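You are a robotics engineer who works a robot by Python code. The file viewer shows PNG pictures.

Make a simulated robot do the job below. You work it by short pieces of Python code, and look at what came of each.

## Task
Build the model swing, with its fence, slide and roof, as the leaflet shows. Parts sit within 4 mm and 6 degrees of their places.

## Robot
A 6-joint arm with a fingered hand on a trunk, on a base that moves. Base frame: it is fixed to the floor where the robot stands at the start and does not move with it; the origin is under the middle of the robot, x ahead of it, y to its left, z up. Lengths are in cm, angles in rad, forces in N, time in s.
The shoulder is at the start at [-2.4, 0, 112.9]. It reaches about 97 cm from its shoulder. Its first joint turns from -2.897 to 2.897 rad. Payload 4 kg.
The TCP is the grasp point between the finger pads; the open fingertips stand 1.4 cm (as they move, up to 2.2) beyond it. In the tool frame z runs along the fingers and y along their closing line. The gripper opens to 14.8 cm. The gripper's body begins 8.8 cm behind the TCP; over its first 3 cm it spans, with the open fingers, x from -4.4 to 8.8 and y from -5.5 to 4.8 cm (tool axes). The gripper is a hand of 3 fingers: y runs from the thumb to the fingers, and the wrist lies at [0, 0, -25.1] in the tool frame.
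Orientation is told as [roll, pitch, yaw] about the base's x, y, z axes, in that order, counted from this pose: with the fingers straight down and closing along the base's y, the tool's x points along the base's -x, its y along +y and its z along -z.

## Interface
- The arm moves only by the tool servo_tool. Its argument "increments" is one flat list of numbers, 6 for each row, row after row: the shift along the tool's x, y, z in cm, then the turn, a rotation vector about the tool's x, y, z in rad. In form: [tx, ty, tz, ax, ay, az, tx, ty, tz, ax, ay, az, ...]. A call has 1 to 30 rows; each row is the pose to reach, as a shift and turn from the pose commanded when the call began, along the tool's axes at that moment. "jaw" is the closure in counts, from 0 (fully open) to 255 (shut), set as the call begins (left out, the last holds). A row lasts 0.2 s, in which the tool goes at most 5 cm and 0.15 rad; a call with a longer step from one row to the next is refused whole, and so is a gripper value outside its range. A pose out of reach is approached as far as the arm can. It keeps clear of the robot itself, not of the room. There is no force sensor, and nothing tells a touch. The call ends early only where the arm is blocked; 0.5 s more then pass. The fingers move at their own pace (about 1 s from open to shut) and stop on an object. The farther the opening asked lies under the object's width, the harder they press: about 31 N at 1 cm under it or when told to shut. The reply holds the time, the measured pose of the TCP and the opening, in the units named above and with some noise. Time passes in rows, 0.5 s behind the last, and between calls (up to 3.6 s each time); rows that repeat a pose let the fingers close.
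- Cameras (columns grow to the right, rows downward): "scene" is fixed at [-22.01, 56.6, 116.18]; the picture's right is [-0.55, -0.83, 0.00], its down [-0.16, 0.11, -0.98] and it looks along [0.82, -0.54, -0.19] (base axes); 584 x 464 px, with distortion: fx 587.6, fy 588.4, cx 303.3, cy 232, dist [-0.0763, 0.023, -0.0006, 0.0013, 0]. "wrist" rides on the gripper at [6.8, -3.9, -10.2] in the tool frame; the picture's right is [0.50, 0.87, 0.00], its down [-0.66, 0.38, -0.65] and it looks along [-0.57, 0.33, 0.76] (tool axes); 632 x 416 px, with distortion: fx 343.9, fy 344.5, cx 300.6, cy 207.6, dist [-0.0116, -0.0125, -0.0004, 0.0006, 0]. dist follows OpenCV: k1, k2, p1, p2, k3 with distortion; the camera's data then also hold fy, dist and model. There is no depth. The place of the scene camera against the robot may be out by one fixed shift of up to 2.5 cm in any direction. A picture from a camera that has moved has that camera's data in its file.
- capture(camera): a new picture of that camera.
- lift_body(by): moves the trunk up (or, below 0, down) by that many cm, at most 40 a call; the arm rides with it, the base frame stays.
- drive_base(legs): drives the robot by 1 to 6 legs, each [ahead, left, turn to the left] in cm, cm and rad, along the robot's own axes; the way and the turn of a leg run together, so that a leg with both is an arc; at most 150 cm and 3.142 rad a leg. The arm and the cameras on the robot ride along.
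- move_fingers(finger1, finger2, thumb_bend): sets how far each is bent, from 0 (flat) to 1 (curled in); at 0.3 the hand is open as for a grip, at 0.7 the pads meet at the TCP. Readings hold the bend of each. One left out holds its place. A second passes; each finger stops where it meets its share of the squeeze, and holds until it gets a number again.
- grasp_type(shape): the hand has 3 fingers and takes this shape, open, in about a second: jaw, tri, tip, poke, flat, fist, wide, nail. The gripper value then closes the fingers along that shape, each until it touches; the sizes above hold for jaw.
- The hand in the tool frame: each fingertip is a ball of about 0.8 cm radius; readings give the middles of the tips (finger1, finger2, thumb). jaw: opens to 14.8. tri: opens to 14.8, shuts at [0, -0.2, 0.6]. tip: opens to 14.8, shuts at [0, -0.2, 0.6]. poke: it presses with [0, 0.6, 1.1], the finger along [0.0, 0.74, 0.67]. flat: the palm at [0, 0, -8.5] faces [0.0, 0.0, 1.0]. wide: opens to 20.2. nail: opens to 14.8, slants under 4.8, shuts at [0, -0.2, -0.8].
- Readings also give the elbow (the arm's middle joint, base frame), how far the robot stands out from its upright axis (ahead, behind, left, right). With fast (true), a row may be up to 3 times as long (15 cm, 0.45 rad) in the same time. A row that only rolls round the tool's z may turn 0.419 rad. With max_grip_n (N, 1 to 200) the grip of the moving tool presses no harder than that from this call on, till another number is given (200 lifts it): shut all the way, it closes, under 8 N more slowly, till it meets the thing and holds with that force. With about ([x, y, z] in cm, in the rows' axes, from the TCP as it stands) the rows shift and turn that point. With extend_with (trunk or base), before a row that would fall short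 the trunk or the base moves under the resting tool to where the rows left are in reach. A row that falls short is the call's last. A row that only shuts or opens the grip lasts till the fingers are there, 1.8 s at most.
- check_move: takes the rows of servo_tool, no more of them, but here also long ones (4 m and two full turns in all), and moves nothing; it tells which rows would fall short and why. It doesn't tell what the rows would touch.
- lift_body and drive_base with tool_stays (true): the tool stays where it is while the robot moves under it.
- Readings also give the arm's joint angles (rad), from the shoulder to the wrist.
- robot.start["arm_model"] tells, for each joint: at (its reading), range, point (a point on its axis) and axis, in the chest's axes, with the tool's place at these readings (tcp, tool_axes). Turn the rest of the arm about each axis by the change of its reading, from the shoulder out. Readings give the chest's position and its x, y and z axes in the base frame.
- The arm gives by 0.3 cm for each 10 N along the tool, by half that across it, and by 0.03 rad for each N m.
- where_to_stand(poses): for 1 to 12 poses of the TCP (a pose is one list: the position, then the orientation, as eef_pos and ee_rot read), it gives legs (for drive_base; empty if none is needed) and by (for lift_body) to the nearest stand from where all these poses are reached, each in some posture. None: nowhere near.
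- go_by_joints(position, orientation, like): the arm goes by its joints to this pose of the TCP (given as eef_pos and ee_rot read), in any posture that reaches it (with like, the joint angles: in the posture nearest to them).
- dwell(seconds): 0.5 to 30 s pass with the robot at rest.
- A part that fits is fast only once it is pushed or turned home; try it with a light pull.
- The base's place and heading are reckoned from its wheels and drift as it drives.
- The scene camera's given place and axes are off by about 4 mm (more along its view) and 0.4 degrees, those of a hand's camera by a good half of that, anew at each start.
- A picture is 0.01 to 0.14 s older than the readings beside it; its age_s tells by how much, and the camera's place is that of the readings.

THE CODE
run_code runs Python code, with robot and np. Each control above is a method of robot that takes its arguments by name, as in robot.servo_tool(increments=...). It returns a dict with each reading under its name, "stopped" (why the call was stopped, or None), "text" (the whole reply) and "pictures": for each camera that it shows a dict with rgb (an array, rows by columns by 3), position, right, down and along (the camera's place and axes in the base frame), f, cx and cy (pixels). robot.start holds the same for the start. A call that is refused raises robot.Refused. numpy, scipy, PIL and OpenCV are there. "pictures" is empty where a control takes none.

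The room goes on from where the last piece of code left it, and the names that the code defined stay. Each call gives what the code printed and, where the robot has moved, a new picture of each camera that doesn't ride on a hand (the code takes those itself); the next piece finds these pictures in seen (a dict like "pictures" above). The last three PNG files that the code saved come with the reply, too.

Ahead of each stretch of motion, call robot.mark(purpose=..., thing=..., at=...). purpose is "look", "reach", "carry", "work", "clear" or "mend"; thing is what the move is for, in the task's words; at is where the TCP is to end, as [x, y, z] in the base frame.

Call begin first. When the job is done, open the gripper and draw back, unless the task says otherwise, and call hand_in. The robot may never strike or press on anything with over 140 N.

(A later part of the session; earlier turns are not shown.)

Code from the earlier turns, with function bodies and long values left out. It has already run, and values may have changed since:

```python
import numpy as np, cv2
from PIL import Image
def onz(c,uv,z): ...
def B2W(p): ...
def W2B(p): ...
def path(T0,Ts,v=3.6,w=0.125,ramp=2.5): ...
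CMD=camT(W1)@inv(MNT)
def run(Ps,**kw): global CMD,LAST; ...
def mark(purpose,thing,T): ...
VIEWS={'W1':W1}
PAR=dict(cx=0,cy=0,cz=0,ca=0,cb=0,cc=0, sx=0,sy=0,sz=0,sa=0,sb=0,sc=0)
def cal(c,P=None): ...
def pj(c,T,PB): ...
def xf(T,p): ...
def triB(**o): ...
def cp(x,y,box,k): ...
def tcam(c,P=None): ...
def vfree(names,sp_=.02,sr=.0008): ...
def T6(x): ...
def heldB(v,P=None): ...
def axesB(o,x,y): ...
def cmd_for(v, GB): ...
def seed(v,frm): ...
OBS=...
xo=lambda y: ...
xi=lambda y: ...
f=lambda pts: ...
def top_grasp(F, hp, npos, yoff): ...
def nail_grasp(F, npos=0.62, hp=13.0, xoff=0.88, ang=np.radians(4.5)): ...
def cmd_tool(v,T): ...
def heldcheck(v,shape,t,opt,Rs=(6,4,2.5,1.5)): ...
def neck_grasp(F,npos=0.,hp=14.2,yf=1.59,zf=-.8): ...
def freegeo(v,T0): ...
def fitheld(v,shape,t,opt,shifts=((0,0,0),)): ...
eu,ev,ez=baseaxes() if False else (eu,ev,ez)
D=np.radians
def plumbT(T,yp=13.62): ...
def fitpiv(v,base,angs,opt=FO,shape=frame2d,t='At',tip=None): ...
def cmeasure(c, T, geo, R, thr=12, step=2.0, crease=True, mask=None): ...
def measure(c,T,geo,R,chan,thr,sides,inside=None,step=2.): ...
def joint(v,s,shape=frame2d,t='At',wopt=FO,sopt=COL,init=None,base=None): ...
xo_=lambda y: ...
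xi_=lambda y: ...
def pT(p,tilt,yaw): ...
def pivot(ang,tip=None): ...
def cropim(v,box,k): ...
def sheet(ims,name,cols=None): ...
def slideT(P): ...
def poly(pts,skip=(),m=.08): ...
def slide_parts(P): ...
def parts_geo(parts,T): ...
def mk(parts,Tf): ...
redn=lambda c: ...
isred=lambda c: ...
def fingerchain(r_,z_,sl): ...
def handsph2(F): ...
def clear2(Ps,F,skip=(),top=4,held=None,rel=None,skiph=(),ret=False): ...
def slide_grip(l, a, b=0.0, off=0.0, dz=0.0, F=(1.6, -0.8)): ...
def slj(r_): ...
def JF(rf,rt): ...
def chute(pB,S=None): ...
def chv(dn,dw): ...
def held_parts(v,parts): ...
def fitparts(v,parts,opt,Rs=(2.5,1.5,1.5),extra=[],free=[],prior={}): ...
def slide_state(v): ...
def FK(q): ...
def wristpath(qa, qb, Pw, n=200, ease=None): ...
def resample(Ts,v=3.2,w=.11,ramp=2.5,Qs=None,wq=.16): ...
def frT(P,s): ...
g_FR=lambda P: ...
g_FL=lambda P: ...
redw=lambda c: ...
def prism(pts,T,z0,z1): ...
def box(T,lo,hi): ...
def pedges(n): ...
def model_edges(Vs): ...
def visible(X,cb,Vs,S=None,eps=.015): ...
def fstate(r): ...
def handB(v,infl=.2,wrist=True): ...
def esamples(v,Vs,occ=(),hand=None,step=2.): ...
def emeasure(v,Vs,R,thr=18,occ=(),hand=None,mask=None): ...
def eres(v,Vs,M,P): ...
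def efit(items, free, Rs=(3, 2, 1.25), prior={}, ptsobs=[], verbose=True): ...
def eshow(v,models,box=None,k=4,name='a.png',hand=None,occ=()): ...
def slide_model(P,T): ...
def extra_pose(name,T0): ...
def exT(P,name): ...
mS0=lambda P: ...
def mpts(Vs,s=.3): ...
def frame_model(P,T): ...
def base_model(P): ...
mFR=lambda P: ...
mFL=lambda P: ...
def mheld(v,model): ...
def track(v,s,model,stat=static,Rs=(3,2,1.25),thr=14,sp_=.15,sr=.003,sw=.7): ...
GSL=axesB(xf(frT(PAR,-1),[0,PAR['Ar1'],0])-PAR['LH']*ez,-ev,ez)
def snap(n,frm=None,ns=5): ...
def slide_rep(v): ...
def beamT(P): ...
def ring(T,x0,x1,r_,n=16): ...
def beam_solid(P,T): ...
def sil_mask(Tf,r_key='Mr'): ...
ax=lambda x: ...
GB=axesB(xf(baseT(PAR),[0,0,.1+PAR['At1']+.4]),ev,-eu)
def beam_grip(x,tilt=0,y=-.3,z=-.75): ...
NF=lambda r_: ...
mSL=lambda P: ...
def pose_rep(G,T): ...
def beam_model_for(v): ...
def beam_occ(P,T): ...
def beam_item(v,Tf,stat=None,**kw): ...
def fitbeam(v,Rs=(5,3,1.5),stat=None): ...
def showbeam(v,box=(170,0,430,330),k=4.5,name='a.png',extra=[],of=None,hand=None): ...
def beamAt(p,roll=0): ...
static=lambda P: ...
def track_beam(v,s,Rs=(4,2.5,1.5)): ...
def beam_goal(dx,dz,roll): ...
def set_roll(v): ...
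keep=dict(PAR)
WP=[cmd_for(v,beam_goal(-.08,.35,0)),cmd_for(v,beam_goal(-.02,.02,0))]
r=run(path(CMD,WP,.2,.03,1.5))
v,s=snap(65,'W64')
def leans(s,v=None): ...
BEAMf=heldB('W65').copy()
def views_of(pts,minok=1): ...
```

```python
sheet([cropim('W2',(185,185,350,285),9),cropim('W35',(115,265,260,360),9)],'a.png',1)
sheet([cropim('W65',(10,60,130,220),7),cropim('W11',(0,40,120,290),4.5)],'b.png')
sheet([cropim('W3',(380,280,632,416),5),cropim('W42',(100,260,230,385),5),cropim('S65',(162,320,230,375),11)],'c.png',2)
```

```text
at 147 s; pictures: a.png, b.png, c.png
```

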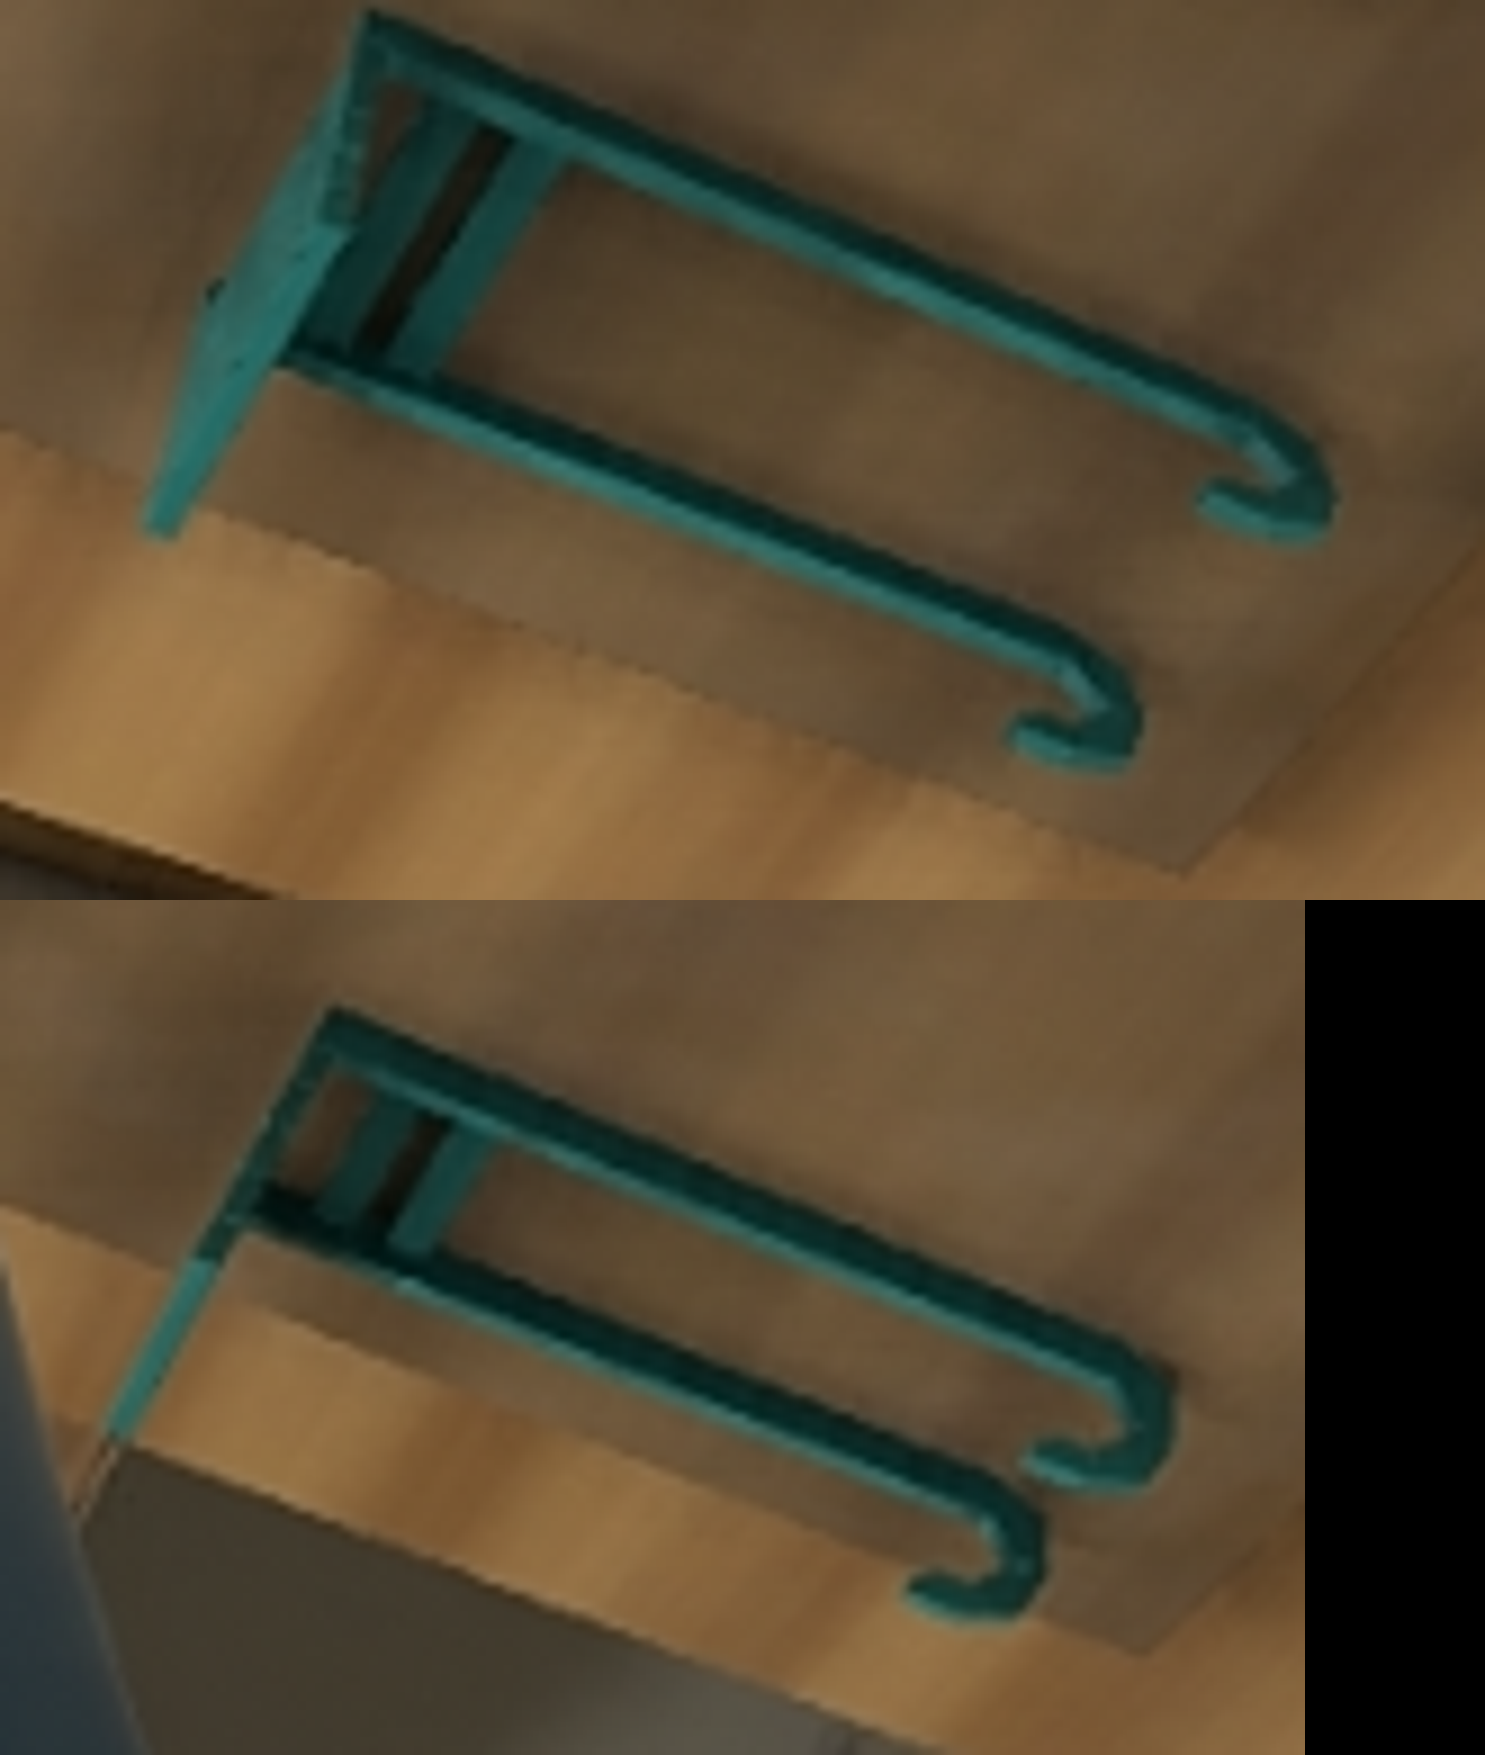

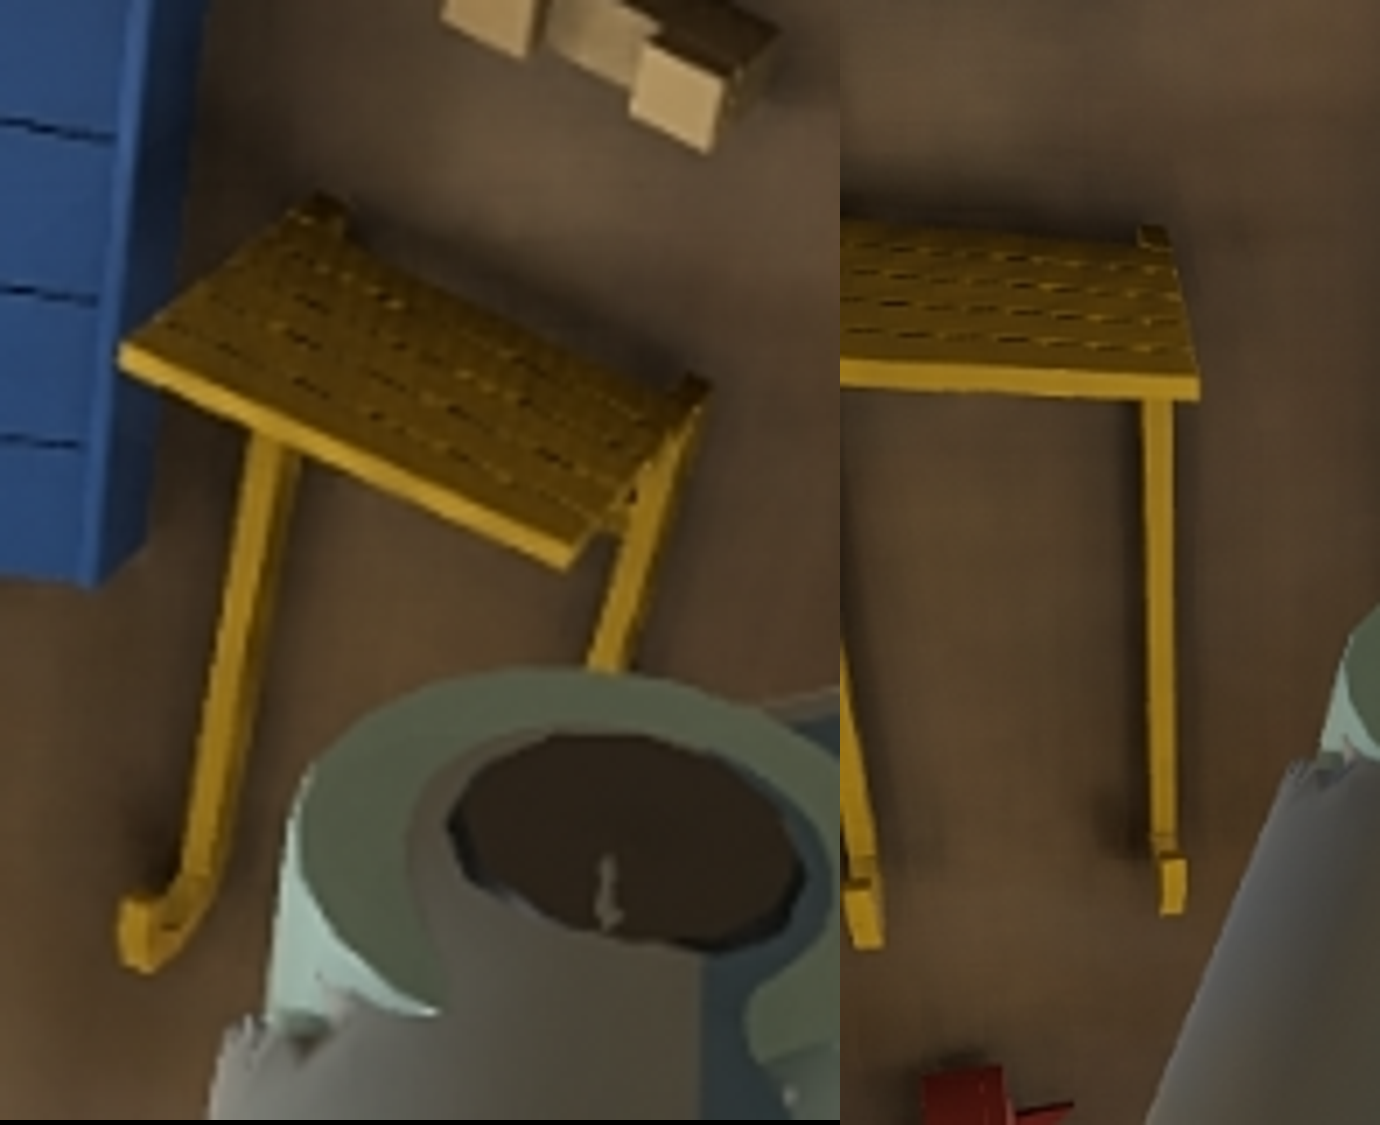

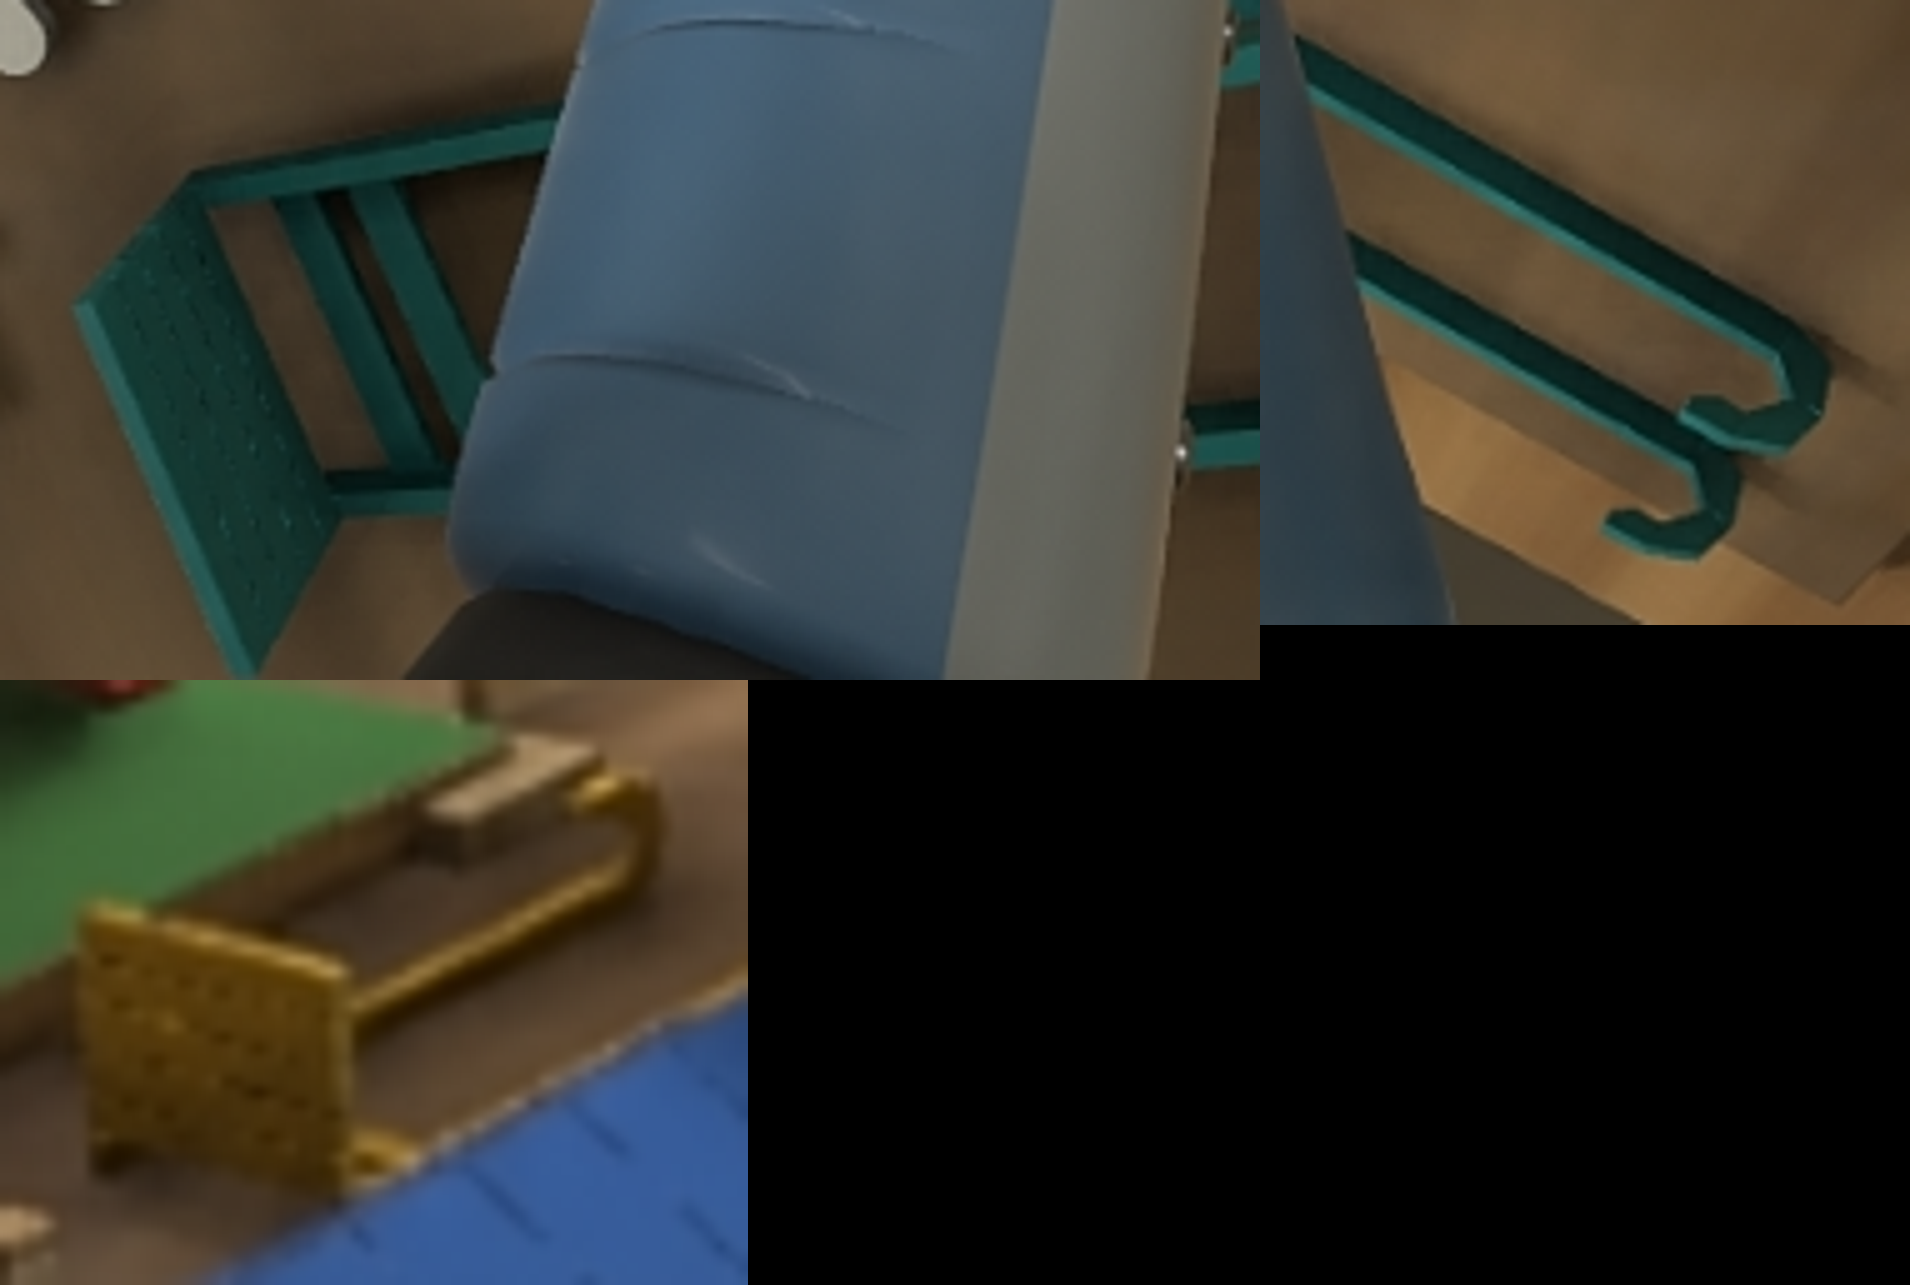

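```python
b2=(185,185,350,285);b35=(115,265,260,360);b3c=(380,280,632,416)
print(triB(W2=cp(372,10,b2,9),W35=cp(333,1008-900,b35,9),W3=cp(193,171,b3c,5)))
print(triB(W2=cp(352,232,b2,9),W35=cp(217,1265-900,b35,9),W3=cp(95,297,b3c,5)))
print(triB(W2=cp(175,542,b2,9),W35=cp(128,1445-900,b35,9)))
def rectify(v,o,ex,ey,x0,x1,y0,y1,k,grid=.5):
    xs=np.arange(x0,x1,1/k);ys=np.arange(y1,y0,-1/k);X,Y=np.meshgrid(xs,ys);P=np.array(o)+X.reshape(-1,1)*np.array(ex)+Y.reshape(-1,1)*np.array(ey);c=VIEWS[v]
    uv=pj(c,tcam(c),P).reshape(X.shape+(2,)).astype(np.float32);im=np.ascontiguousarray(cv2.remap(c['rgb'],uv[...,0],uv[...,1],cv2.INTER_CUBIC));im=np.clip(im*1.5,0,255).astype(np.uint8);ov=im.copy()
    for x in np.arange(np.ceil(x0/grid)*grid,x1,grid):
        a=int((x-x0)*k);cv2.line(ov,(a,0),(a,im.shape[0]),(255,255,0),1);[cv2.putText(i_,'%g'%x,(a+2,14),0,.45,(255,255,255),1) for i_ in(im,ov)]
    for y in np.arange(np.ceil(y0/grid)*grid,y1,grid):
        a=int((y1-y)*k);cv2.line(ov,(0,a),(im.shape[1],a),(255,255,0),1);[cv2.putText(i_,'%g'%y,(2,a-2),0,.45,(255,255,255),1) for i_ in(im,ov)]
    return Image.fromarray(cv2.addWeighted(im,.7,ov,.3,0))
sheet([rectify(v,[0,-39.2,0],[1,0,0],[0,0,1],58,72.5,85.5,90,100) for v in('W42','W60','W35')],'a.png',1)
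```

```text
(array([ 59.35, -39.  ,  86.06]), array([1.2, 1.1, 1.2]))
(array([ 59.59, -38.99,  89.39]), array([1.3, 1.1, 1.1]))
(array([ 59.57, -43.26,  89.22]), array([0.2, 0.1]))
at 147 s; pictures: a.png
```

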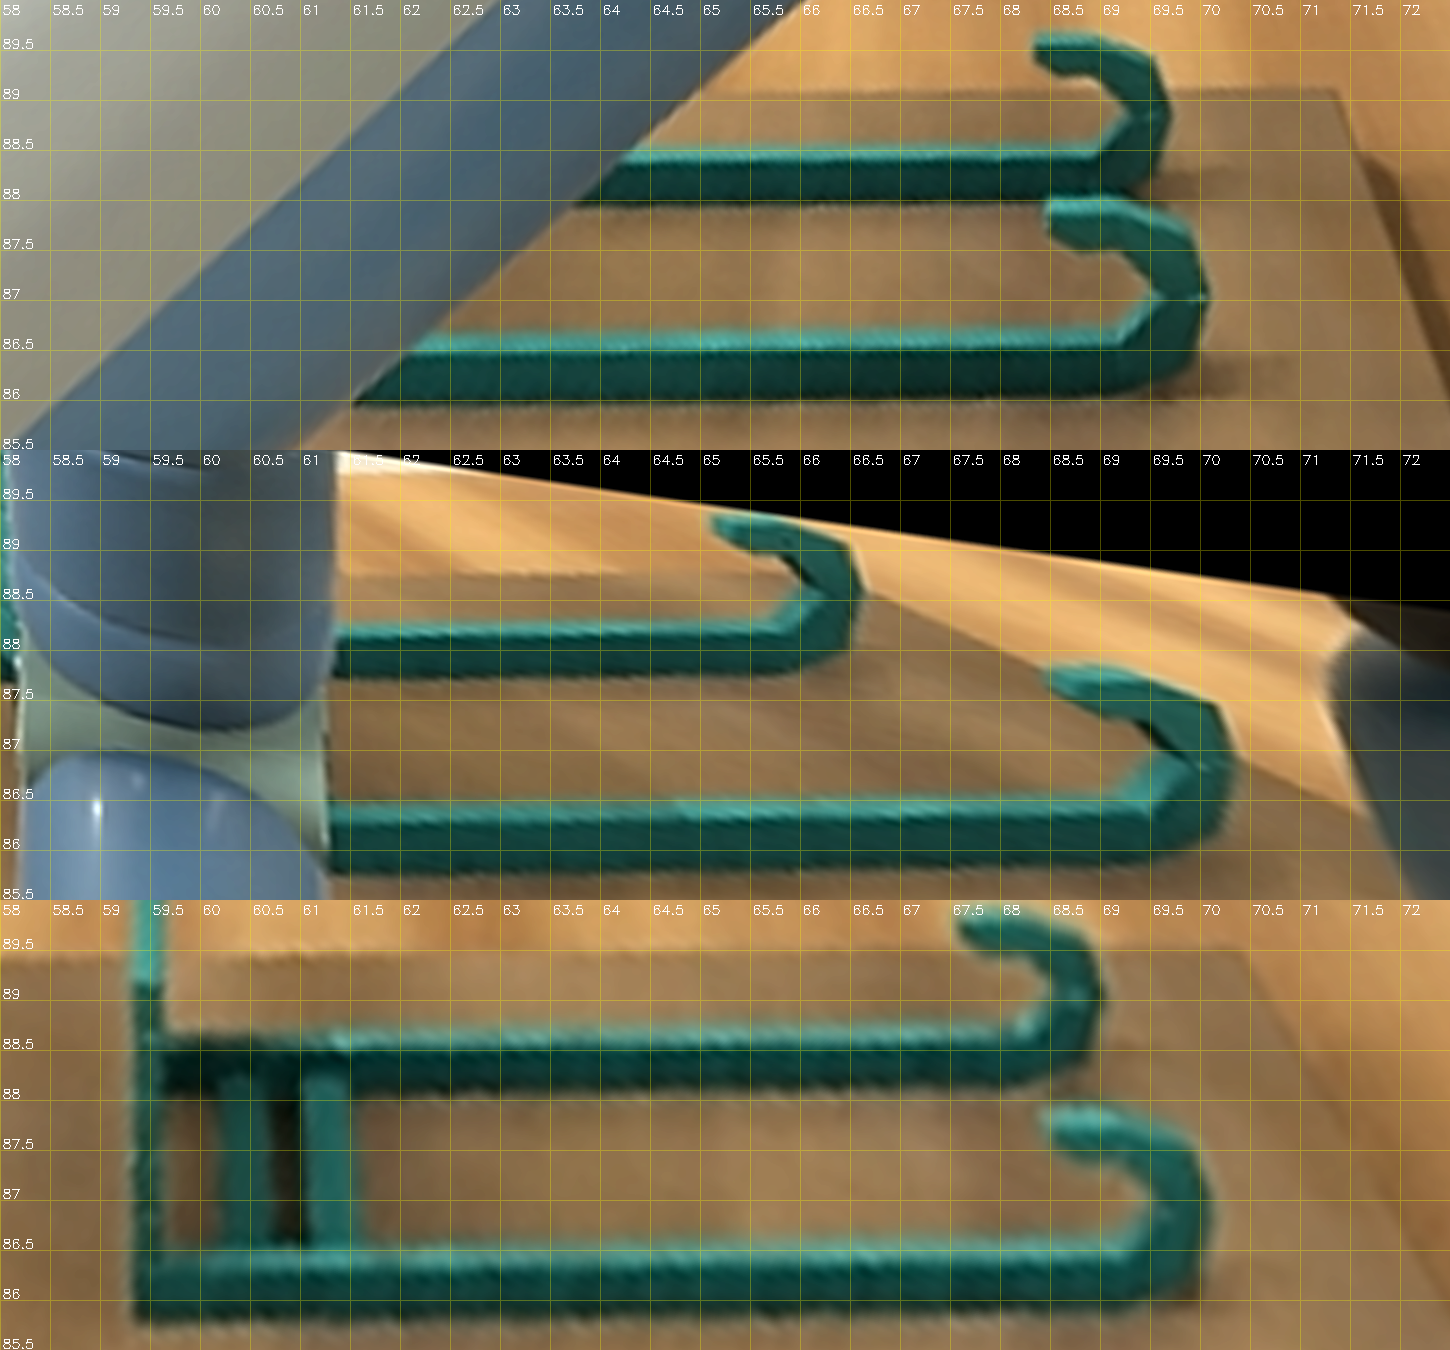

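```python
PAR.update(KW=4.2,Krt=.36,Krf=.5,Ky=9.85,Kg=.96,Kt=.3,Kf=3.3,Kf0=.3,Ktip=9.1,Kh=.4,Ks0=.85,Ks1=1.35,Ks2=1.7,Ks3=2.25,Ksf=.35,Tu=59.3,Tv=-41.15,Tz=86.0,Ty=0.,Yu=52.8,Yv=4.5,Yz=86.,Yy=-np.pi/2)
# swing frame: x = front, y = up the rods, z = x cross y (sideways); origin under the seat at the rods' back
def swing_model(P,T):
    W,rt,rf,y,g,t,f,f0,tip,h=[P[k] for k in('KW','Krt','Krf','Ky','Kg','Kt','Kf','Kf0','Ktip','Kh')];W/=2;m=rf+g/2;e=rf+g
    side=[[(0,0),(rf,0),(rf,y),(0,y)],[(0,y),(rf,y),(m,y+g/2),(m,y+g/2+h),(.25,y+.75)],[(m,y+g/2),(e,y),(e+h,y),(e+h-.2,y+.75),(m,y+g/2+h)],[(e,y),(e,tip+.3),(e+.2,tip),(e+h,tip),(e+h,y)]]
    o=[prism(q,T,a,b) for a,b in((W-rt,W),(-W,-W+rt)) for q in side]
    return o+[box(T,(f0,0,-W),(f,t,W)),box(T,(.08,P['Ks0'],-W+rt),(P['Ksf'],P['Ks1'],W-rt)),box(T,(.08,P['Ks2'],-W+rt),(P['Ksf'],P['Ks3'],W-rt))]
def swingT(P,k):
    a=P[k+'y'];return axesB([P[k+'u'],P[k+'v'],P[k+'z']],[0,0,1.],[np.cos(a),np.sin(a),0])
mT=lambda P:swing_model(P,swingT(P,'T'));mY=lambda P:swing_model(P,swingT(P,'Y'))
b65=(10,60,130,220);b11=(0,40,120,290)
print(triB(W65=cp(565,572,b65,7),W11=cp(1198-840,398,b11,4.5),S65=cp(95,905-680,(162,320,230,375),11)))
print(W2B(onz(cal(VIEWS['W65']),cp(122,362,b65,7),89.3)),W2B(onz(cal(VIEWS['W65']),cp(565,572,b65,7),89.3)))
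```

```text
(array([55.94,  4.79, 89.44]), array([1.2, 2. , 0.3]))
[51.86  4.83 89.3 ] [55.87  4.56 89.3 ]
at 147 s; pictures: none, as the robot has not moved
```

```python
PAR.update(Yu=53.87,Yv=5.0,Yy=-np.pi/2-.05,Tu=59.3,Tv=-41.1,Ty=-.01)
vT=('W2','W3','W5','W35','W42','W44','W59','W60','W61');vY=('W11','W62','W63','W64','W65')
seed('W35','W34');fr,pr=vfree(list(vT),.08,.002);fr2,pr2=vfree(list(vY),.05,.001);pr.update(pr2);pr={k:(PAR[k],s_) for k,(m_,s_) in pr.items()};keep=dict(PAR)
efit([(v,mT,dict(thr=14)) for v in vT+('S65',)],['Tu','Tv','Ty'],Rs=(4,2.5))
efit([(v,mY,dict(thr=14)) for v in vY+('S65',)],['Yu','Yv','Yy'],Rs=(5,3,2))
dims=['KW','Krt','Krf','Ky','Kg','Kt','Kf','Kf0','Ktip','Kh','Ks0','Ks1','Ks2','Ks3'];pr.update({k:(PAR[k],.08) for k in dims})
efit([(v,mT,dict(thr=14)) for v in vT]+[(v,mY,dict(thr=14)) for v in vY],['Tu','Tv','Ty','Tz','Yu','Yv','Yy','Yz']+dims+fr+fr2,Rs=(2.5,1.5),prior=pr)
print({k:round(PAR[k],3) for k in PAR if k[0] in'KTY'})
sheet([eshow('W2',[mT],b2,5,None),eshow('W42',[mT],(100,260,230,385),5,None),eshow('W65',[mY],b65,5,None),eshow('W11',[mY],b11,3.3,None),eshow('S65',[mY],(162,320,230,375),8,None)],'a.png',3)
```

```text
[('W2', 639, 0.96), ('W3', 306, 0.69), ('W5', 144, 0.78), ('W35', 419, 0.62), ('W42', 352, 0.84), ('W44', 276, 1.25), ('W59', 443, 0.98), ('W60', 344, 1.81), ('W61', 409, 0.88), ('S65', 223, 0.67)]
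[('W11', 141, 0.9), ('W62', 242, 0.83), ('W63', 236, 0.88), ('W64', 211, 0.77), ('W65', 203, 0.72), ('S65', 272, 0.84)]
[('W2', 643, 0.13), ('W3', 243, 0.2), ('W5', 108, 0.2), ('W35', 536, 0.11), ('W42', 356, 0.1), ('W44', 409, 0.09), ('W59', 434, 0.09), ('W60', 354, 0.08), ('W61', 409, 0.09), ('W11', 146, 0.55), ('W62', 278, 0.25), ('W63', 266, 0.19), ('W64', 265, 0.19), ('W65', 210, 0.15)]
{'KW': 3.752, 'Krt': 0.012, 'Krf': 0.53, 'Ky': 9.976, 'Kg': 0.947, 'Kt': 0.28, 'Kf': 3.245, 'Kf0': 0.579, 'Ktip': 9.26, 'Kh': 0.405, 'Ks0': 0.901, 'Ks1': 1.437, 'Ks2': 1.835, 'Ks3': 2.306, 'Ksf': 0.35, 'Tu': 59.394, 'Tv': -41.091, 'Tz': 85.813, 'Ty': -0.022, 'Yu': 54.455, 'Yv': 5.865, 'Yz': 87.382, 'Yy': -1.618}
at 147 s; pictures: none, as the robot has not moved
```

```python
PAR.update(keep);PAR.update(KW=4.2,Krt=.36,Krf=.53,Ky=9.95,Kg=.95,Kt=.28,Kf=3.3,Kf0=.3,Ktip=9.22,Kh=.4,Ks0=.9,Ks1=1.43,Ks2=1.8,Ks3=2.3,Tz=86.,Yz=86.)
def sp_(k,x,y,z): return lambda P:xf(swingT(P,k),[x(P) if callable(x) else x,y(P) if callable(y) else y,z(P) if callable(z) else z])
F_=lambda P:P['Kf'];Wp=lambda P:P['KW']/2;Wm=lambda P:-P['KW']/2;Tt=lambda P:P['Kt'];E_=lambda P:P['Krf']+P['Kg']+P['Kh'];TIPy=lambda P:P['Ktip']
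print(swingT(PAR,'T').round(2),swingT(PAR,'Y').round(2))
bs=(162,320,230,375);b42=(100,260,230,385)
po=[('W2',sp_('T',0,0,Wp),cp(372,10,b2,9),1),('W35',sp_('T',0,0,Wp),cp(333,108,b35,9),1),('W2',sp_('T',F_,Tt,Wp),cp(352,232,b2,9),1),('W35',sp_('T',F_,Tt,Wp),cp(217,365,b35,9),1),('W3',sp_('T',F_,Tt,Wp),cp(95,297,b3c,5),1),('W2',sp_('T',F_,Tt,Wm),cp(175,542,b2,9),1),('W35',sp_('T',F_,Tt,Wm),cp(128,545,b35,9),1),
 ('W42',sp_('T',E_,TIPy,Wp),cp(1682-1260,408,b42,5),1),
 ('W65',sp_('Y',F_,Tt,Wp),cp(565,572,b65,7),1),('W65',sp_('Y',F_,Tt,Wm),cp(120,366,b65,7),1),('W11',sp_('Y',F_,Tt,Wp),cp(1198-840,398,b11,4.5),1),('W65',sp_('Y',0,0,Wp),cp(712,385,b65,7),1),('W11',sp_('Y',0,0,Wp),cp(1167-840,228,b11,4.5),1),('W11',sp_('Y',E_,TIPy,Wp),cp(1186-840,860,b11,4.5),1),('W11',sp_('Y',E_,TIPy,lambda P:-P['KW']/2+P['Krt']),cp(872-840,885,b11,4.5),1)]
efit([],['Tu','Tv','Ty','Yu','Yv','Yy','Kf','KW'],Rs=(1,),ptsobs=po,prior={'KW':(4.2,.2)},verbose=False);print({k:round(PAR[k],3) for k in PAR if k[0] in'KTY'})
pr.update({k:(PAR[k],.01) for k in dims});pr['Krt']=(.36,.002)
efit([(v,mT,dict(thr=14)) for v in vT]+[(v,mY,dict(thr=14)) for v in vY],['Tu','Tv','Ty','Yu','Yv','Yy']+dims+fr+fr2,Rs=(1.5,1.),prior=pr,ptsobs=po)
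print({k:round(PAR[k],3) for k in PAR if k[0] in'KTY'})
I=[eshow('W2',[mT],b2,5,None),eshow('W42',[mT],b42,5,None),eshow('W65',[mY],b65,5,None),eshow('W11',[mY],b11,3.3,None),eshow('S65',[mY],bs,8,None)]
sheet(I[:2],'d.png');sheet(I[2:],'e.png')
```

```text
[[  0.     1.     0.01  59.3 ]
 [  0.    -0.01   1.   -41.1 ]
 [  1.     0.    -0.    86.  ]
 [  0.     0.     0.     1.  ]] [[ 0.   -0.05  1.   53.87]
 [ 0.   -1.   -0.05  5.  ]
 [ 1.    0.    0.   86.  ]
 [ 0.    0.    0.    1.  ]]
{'KW': 4.058, 'Krt': 0.36, 'Krf': 0.53, 'Ky': 9.95, 'Kg': 0.95, 'Kt': 0.28, 'Kf': 3.474, 'Kf0': 0.3, 'Ktip': 9.22, 'Kh': 0.4, 'Ks0': 0.9, 'Ks1': 1.43, 'Ks2': 1.8, 'Ks3': 2.3, 'Ksf': 0.35, 'Tu': 59.288, 'Tv': -40.971, 'Tz': 86.0, 'Ty': -0.014, 'Yu': 53.967, 'Yv': 5.126, 'Yz': 86.0, 'Yy': -1.619}
[('W2', 479, 0.21), ('W3', 323, 0.13), ('W5', 75, 0.16), ('W35', 421, 0.1), ('W42', 327, 0.13), ('W44', 173, 0.09), ('W59', 412, 0.08), ('W60', 346, 0.08), ('W61', 382, 0.08), ('W11', 235, 0.31), ('W62', 286, 0.11), ('W63', 246, 0.12), ('W64', 246, 0.1), ('W65', 221, 0.11)]
{'KW': 3.992, 'Krt': 0.299, 'Krf': 0.527, 'Ky': 9.935, 'Kg': 0.923, 'Kt': 0.28, 'Kf': 3.463, 'Kf0': 0.512, 'Ktip': 9.219, 'Kh': 0.399, 'Ks0': 0.902, 'Ks1': 1.43, 'Ks2': 1.812, 'Ks3': 2.309, 'Ksf': 0.35, 'Tu': 59.27, 'Tv': -40.954, 'Tz': 86.0, 'Ty': -0.021, 'Yu': 54.046, 'Yv': 5.128, 'Yz': 86.0, 'Yy': -1.618}
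at 147 s; pictures: d.png, e.png
```

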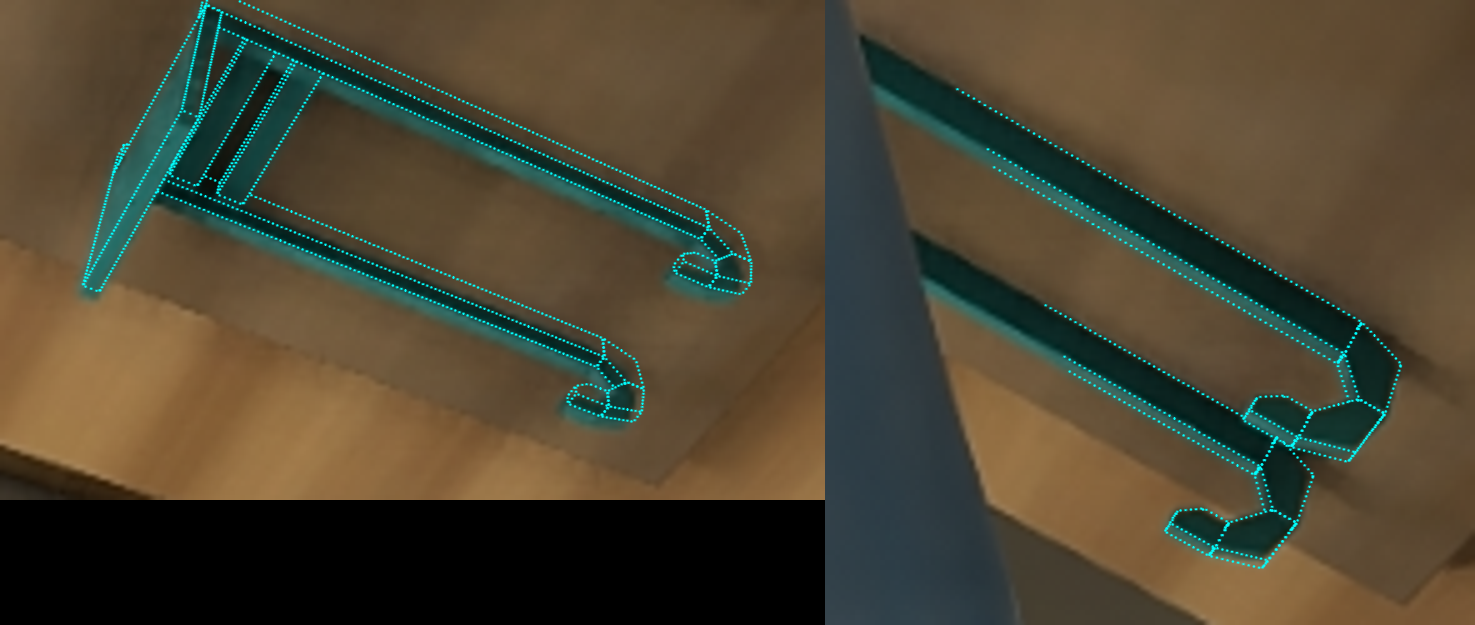

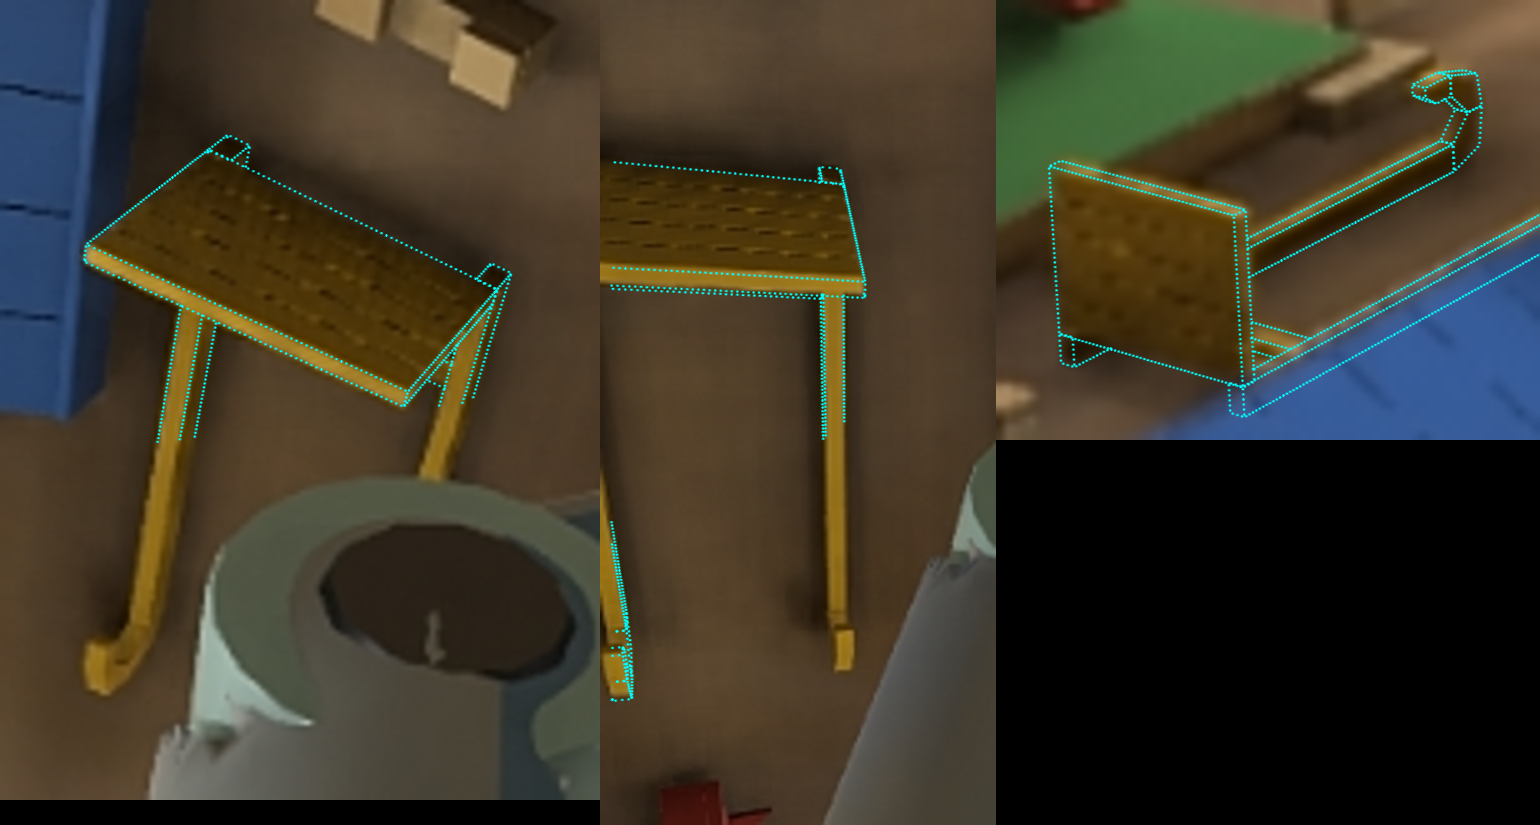

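```python
import inspect, time
import os,glob
print(sorted(glob.glob('*.png'),key=os.path.getmtime)[-60:])
print(list(VIEWS.keys()))
sheet([cropim('S65',(0,0,584,464),2)],'a.png')
sheet([cropim('W65',(0,0,632,416),2)],'b.png')
print({k:round(v,3) for k,v in PAR.items() if k[0]=='K' or k[:1] in 'TY'})
print(D, list(OBS.keys()))
```

```text
['s0.png', 'w0.png', 's.png', 'w.png', 'b.png', 'c.png', 'a.png', 'd.png', 'e.png']
['W1', 'W2', 'W3', 'S3', 'W4', 'W5', 'W6', 'W7', 'W8', 'W9', 'S9', 'S1', 'W10', 'W11', 'W12', 'S12', 'W13', 'W14', 'W15', 'W16', 'W17', 'W18', 'W19', 'W20', 'S20', 'W21', 'S21', 'W22', 'W23', 'W24', 'W25', 'W26', 'W27', 'W28', 'W29', 'W30', 'W31', 'W32', 'W33', 'W34', 'S35', 'W35', 'W36', 'S36', 'W37', 'S37', 'W38', 'S38', 'W39', 'S39', 'W40', 'S40', 'W41', 'S41', 'W42', 'W43', 'W44', 'W45', 'S45', 'W46', 'S46', 'W47', 'S47', 'W48', 'S48', 'W49', 'W50', 'W51', 'W52', 'W53', 'W54', 'W55', 'S55', 'W56', 'S56', 'W57', 'S57', 'W58', 'S58', 'W59', 'S59', 'W60', 'S60', 'W61', 'S61', 'W62', 'S62', 'W63', 'S63', 'W64', 'S64', 'W65', 'S65']
{'KW': 3.992, 'Krt': 0.299, 'Krf': 0.527, 'Ky': 9.935, 'Kg': 0.923, 'Kt': 0.28, 'Kf': 3.463, 'Kf0': 0.512, 'Ktip': 9.219, 'Kh': 0.399, 'Ks0': 0.902, 'Ks1': 1.43, 'Ks2': 1.812, 'Ks3': 2.309, 'Ksf': 0.35, 'Tu': 59.27, 'Tv': -40.954, 'Tz': 86.0, 'Ty': -0.021, 'Yu': 54.046, 'Yv': 5.128, 'Yz': 86.0, 'Yy': -1.618}
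<ufunc 'radians'> ['board', 'plate', 'sockL', 'sockR', 'sockF', 'fence', 'leaflet', 'shelf', 'yellow', 'roof', 'teal', 'frameL', 'frameR', 'slide', 'rails']
at 147 s; pictures: a.png, b.png
```

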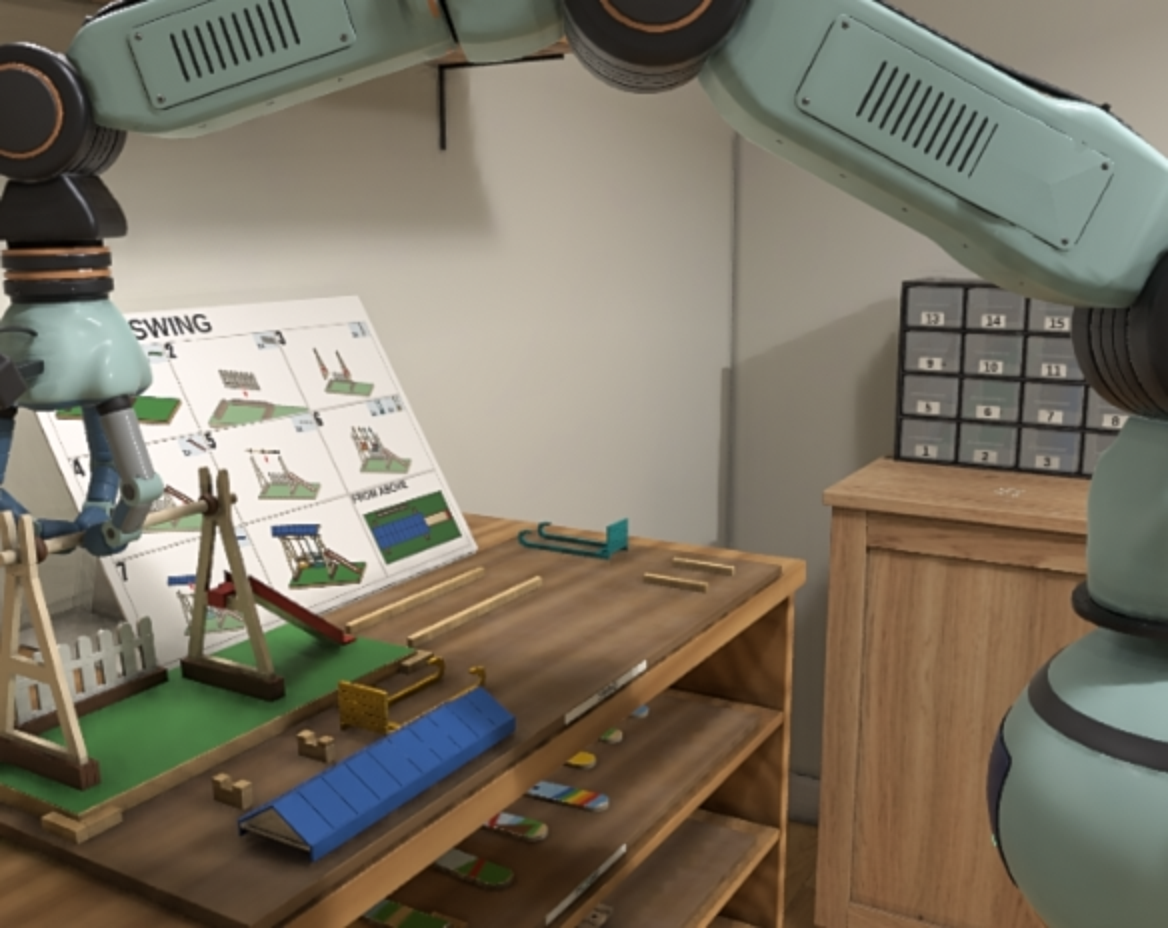

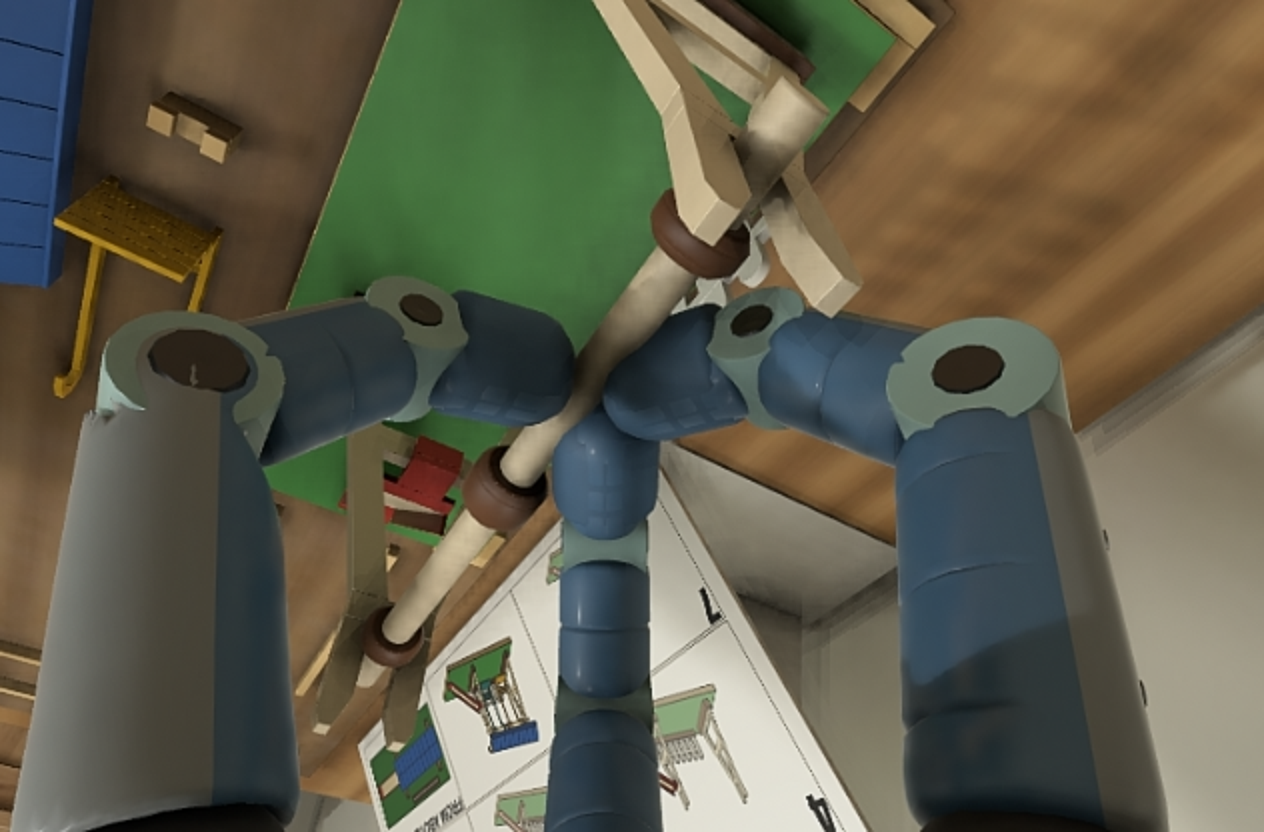

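```python
print(OBS['leaflet'].min(0),OBS['leaflet'].max(0))
ims=[]
for v in ['W1','W2','W3','W4','W5','W6','W7','W8','W9','W10','W11','W12']:
    im=cropim(v,(0,0,632,416),.7);from PIL import ImageDraw;ImageDraw.Draw(im).text((5,5),v,fill=(255,255,0));ims.append(im)
sheet(ims,'a.png',3)
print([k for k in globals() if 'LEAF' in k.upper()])
```

```text
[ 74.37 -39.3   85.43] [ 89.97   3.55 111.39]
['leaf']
at 147 s; pictures: a.png
```

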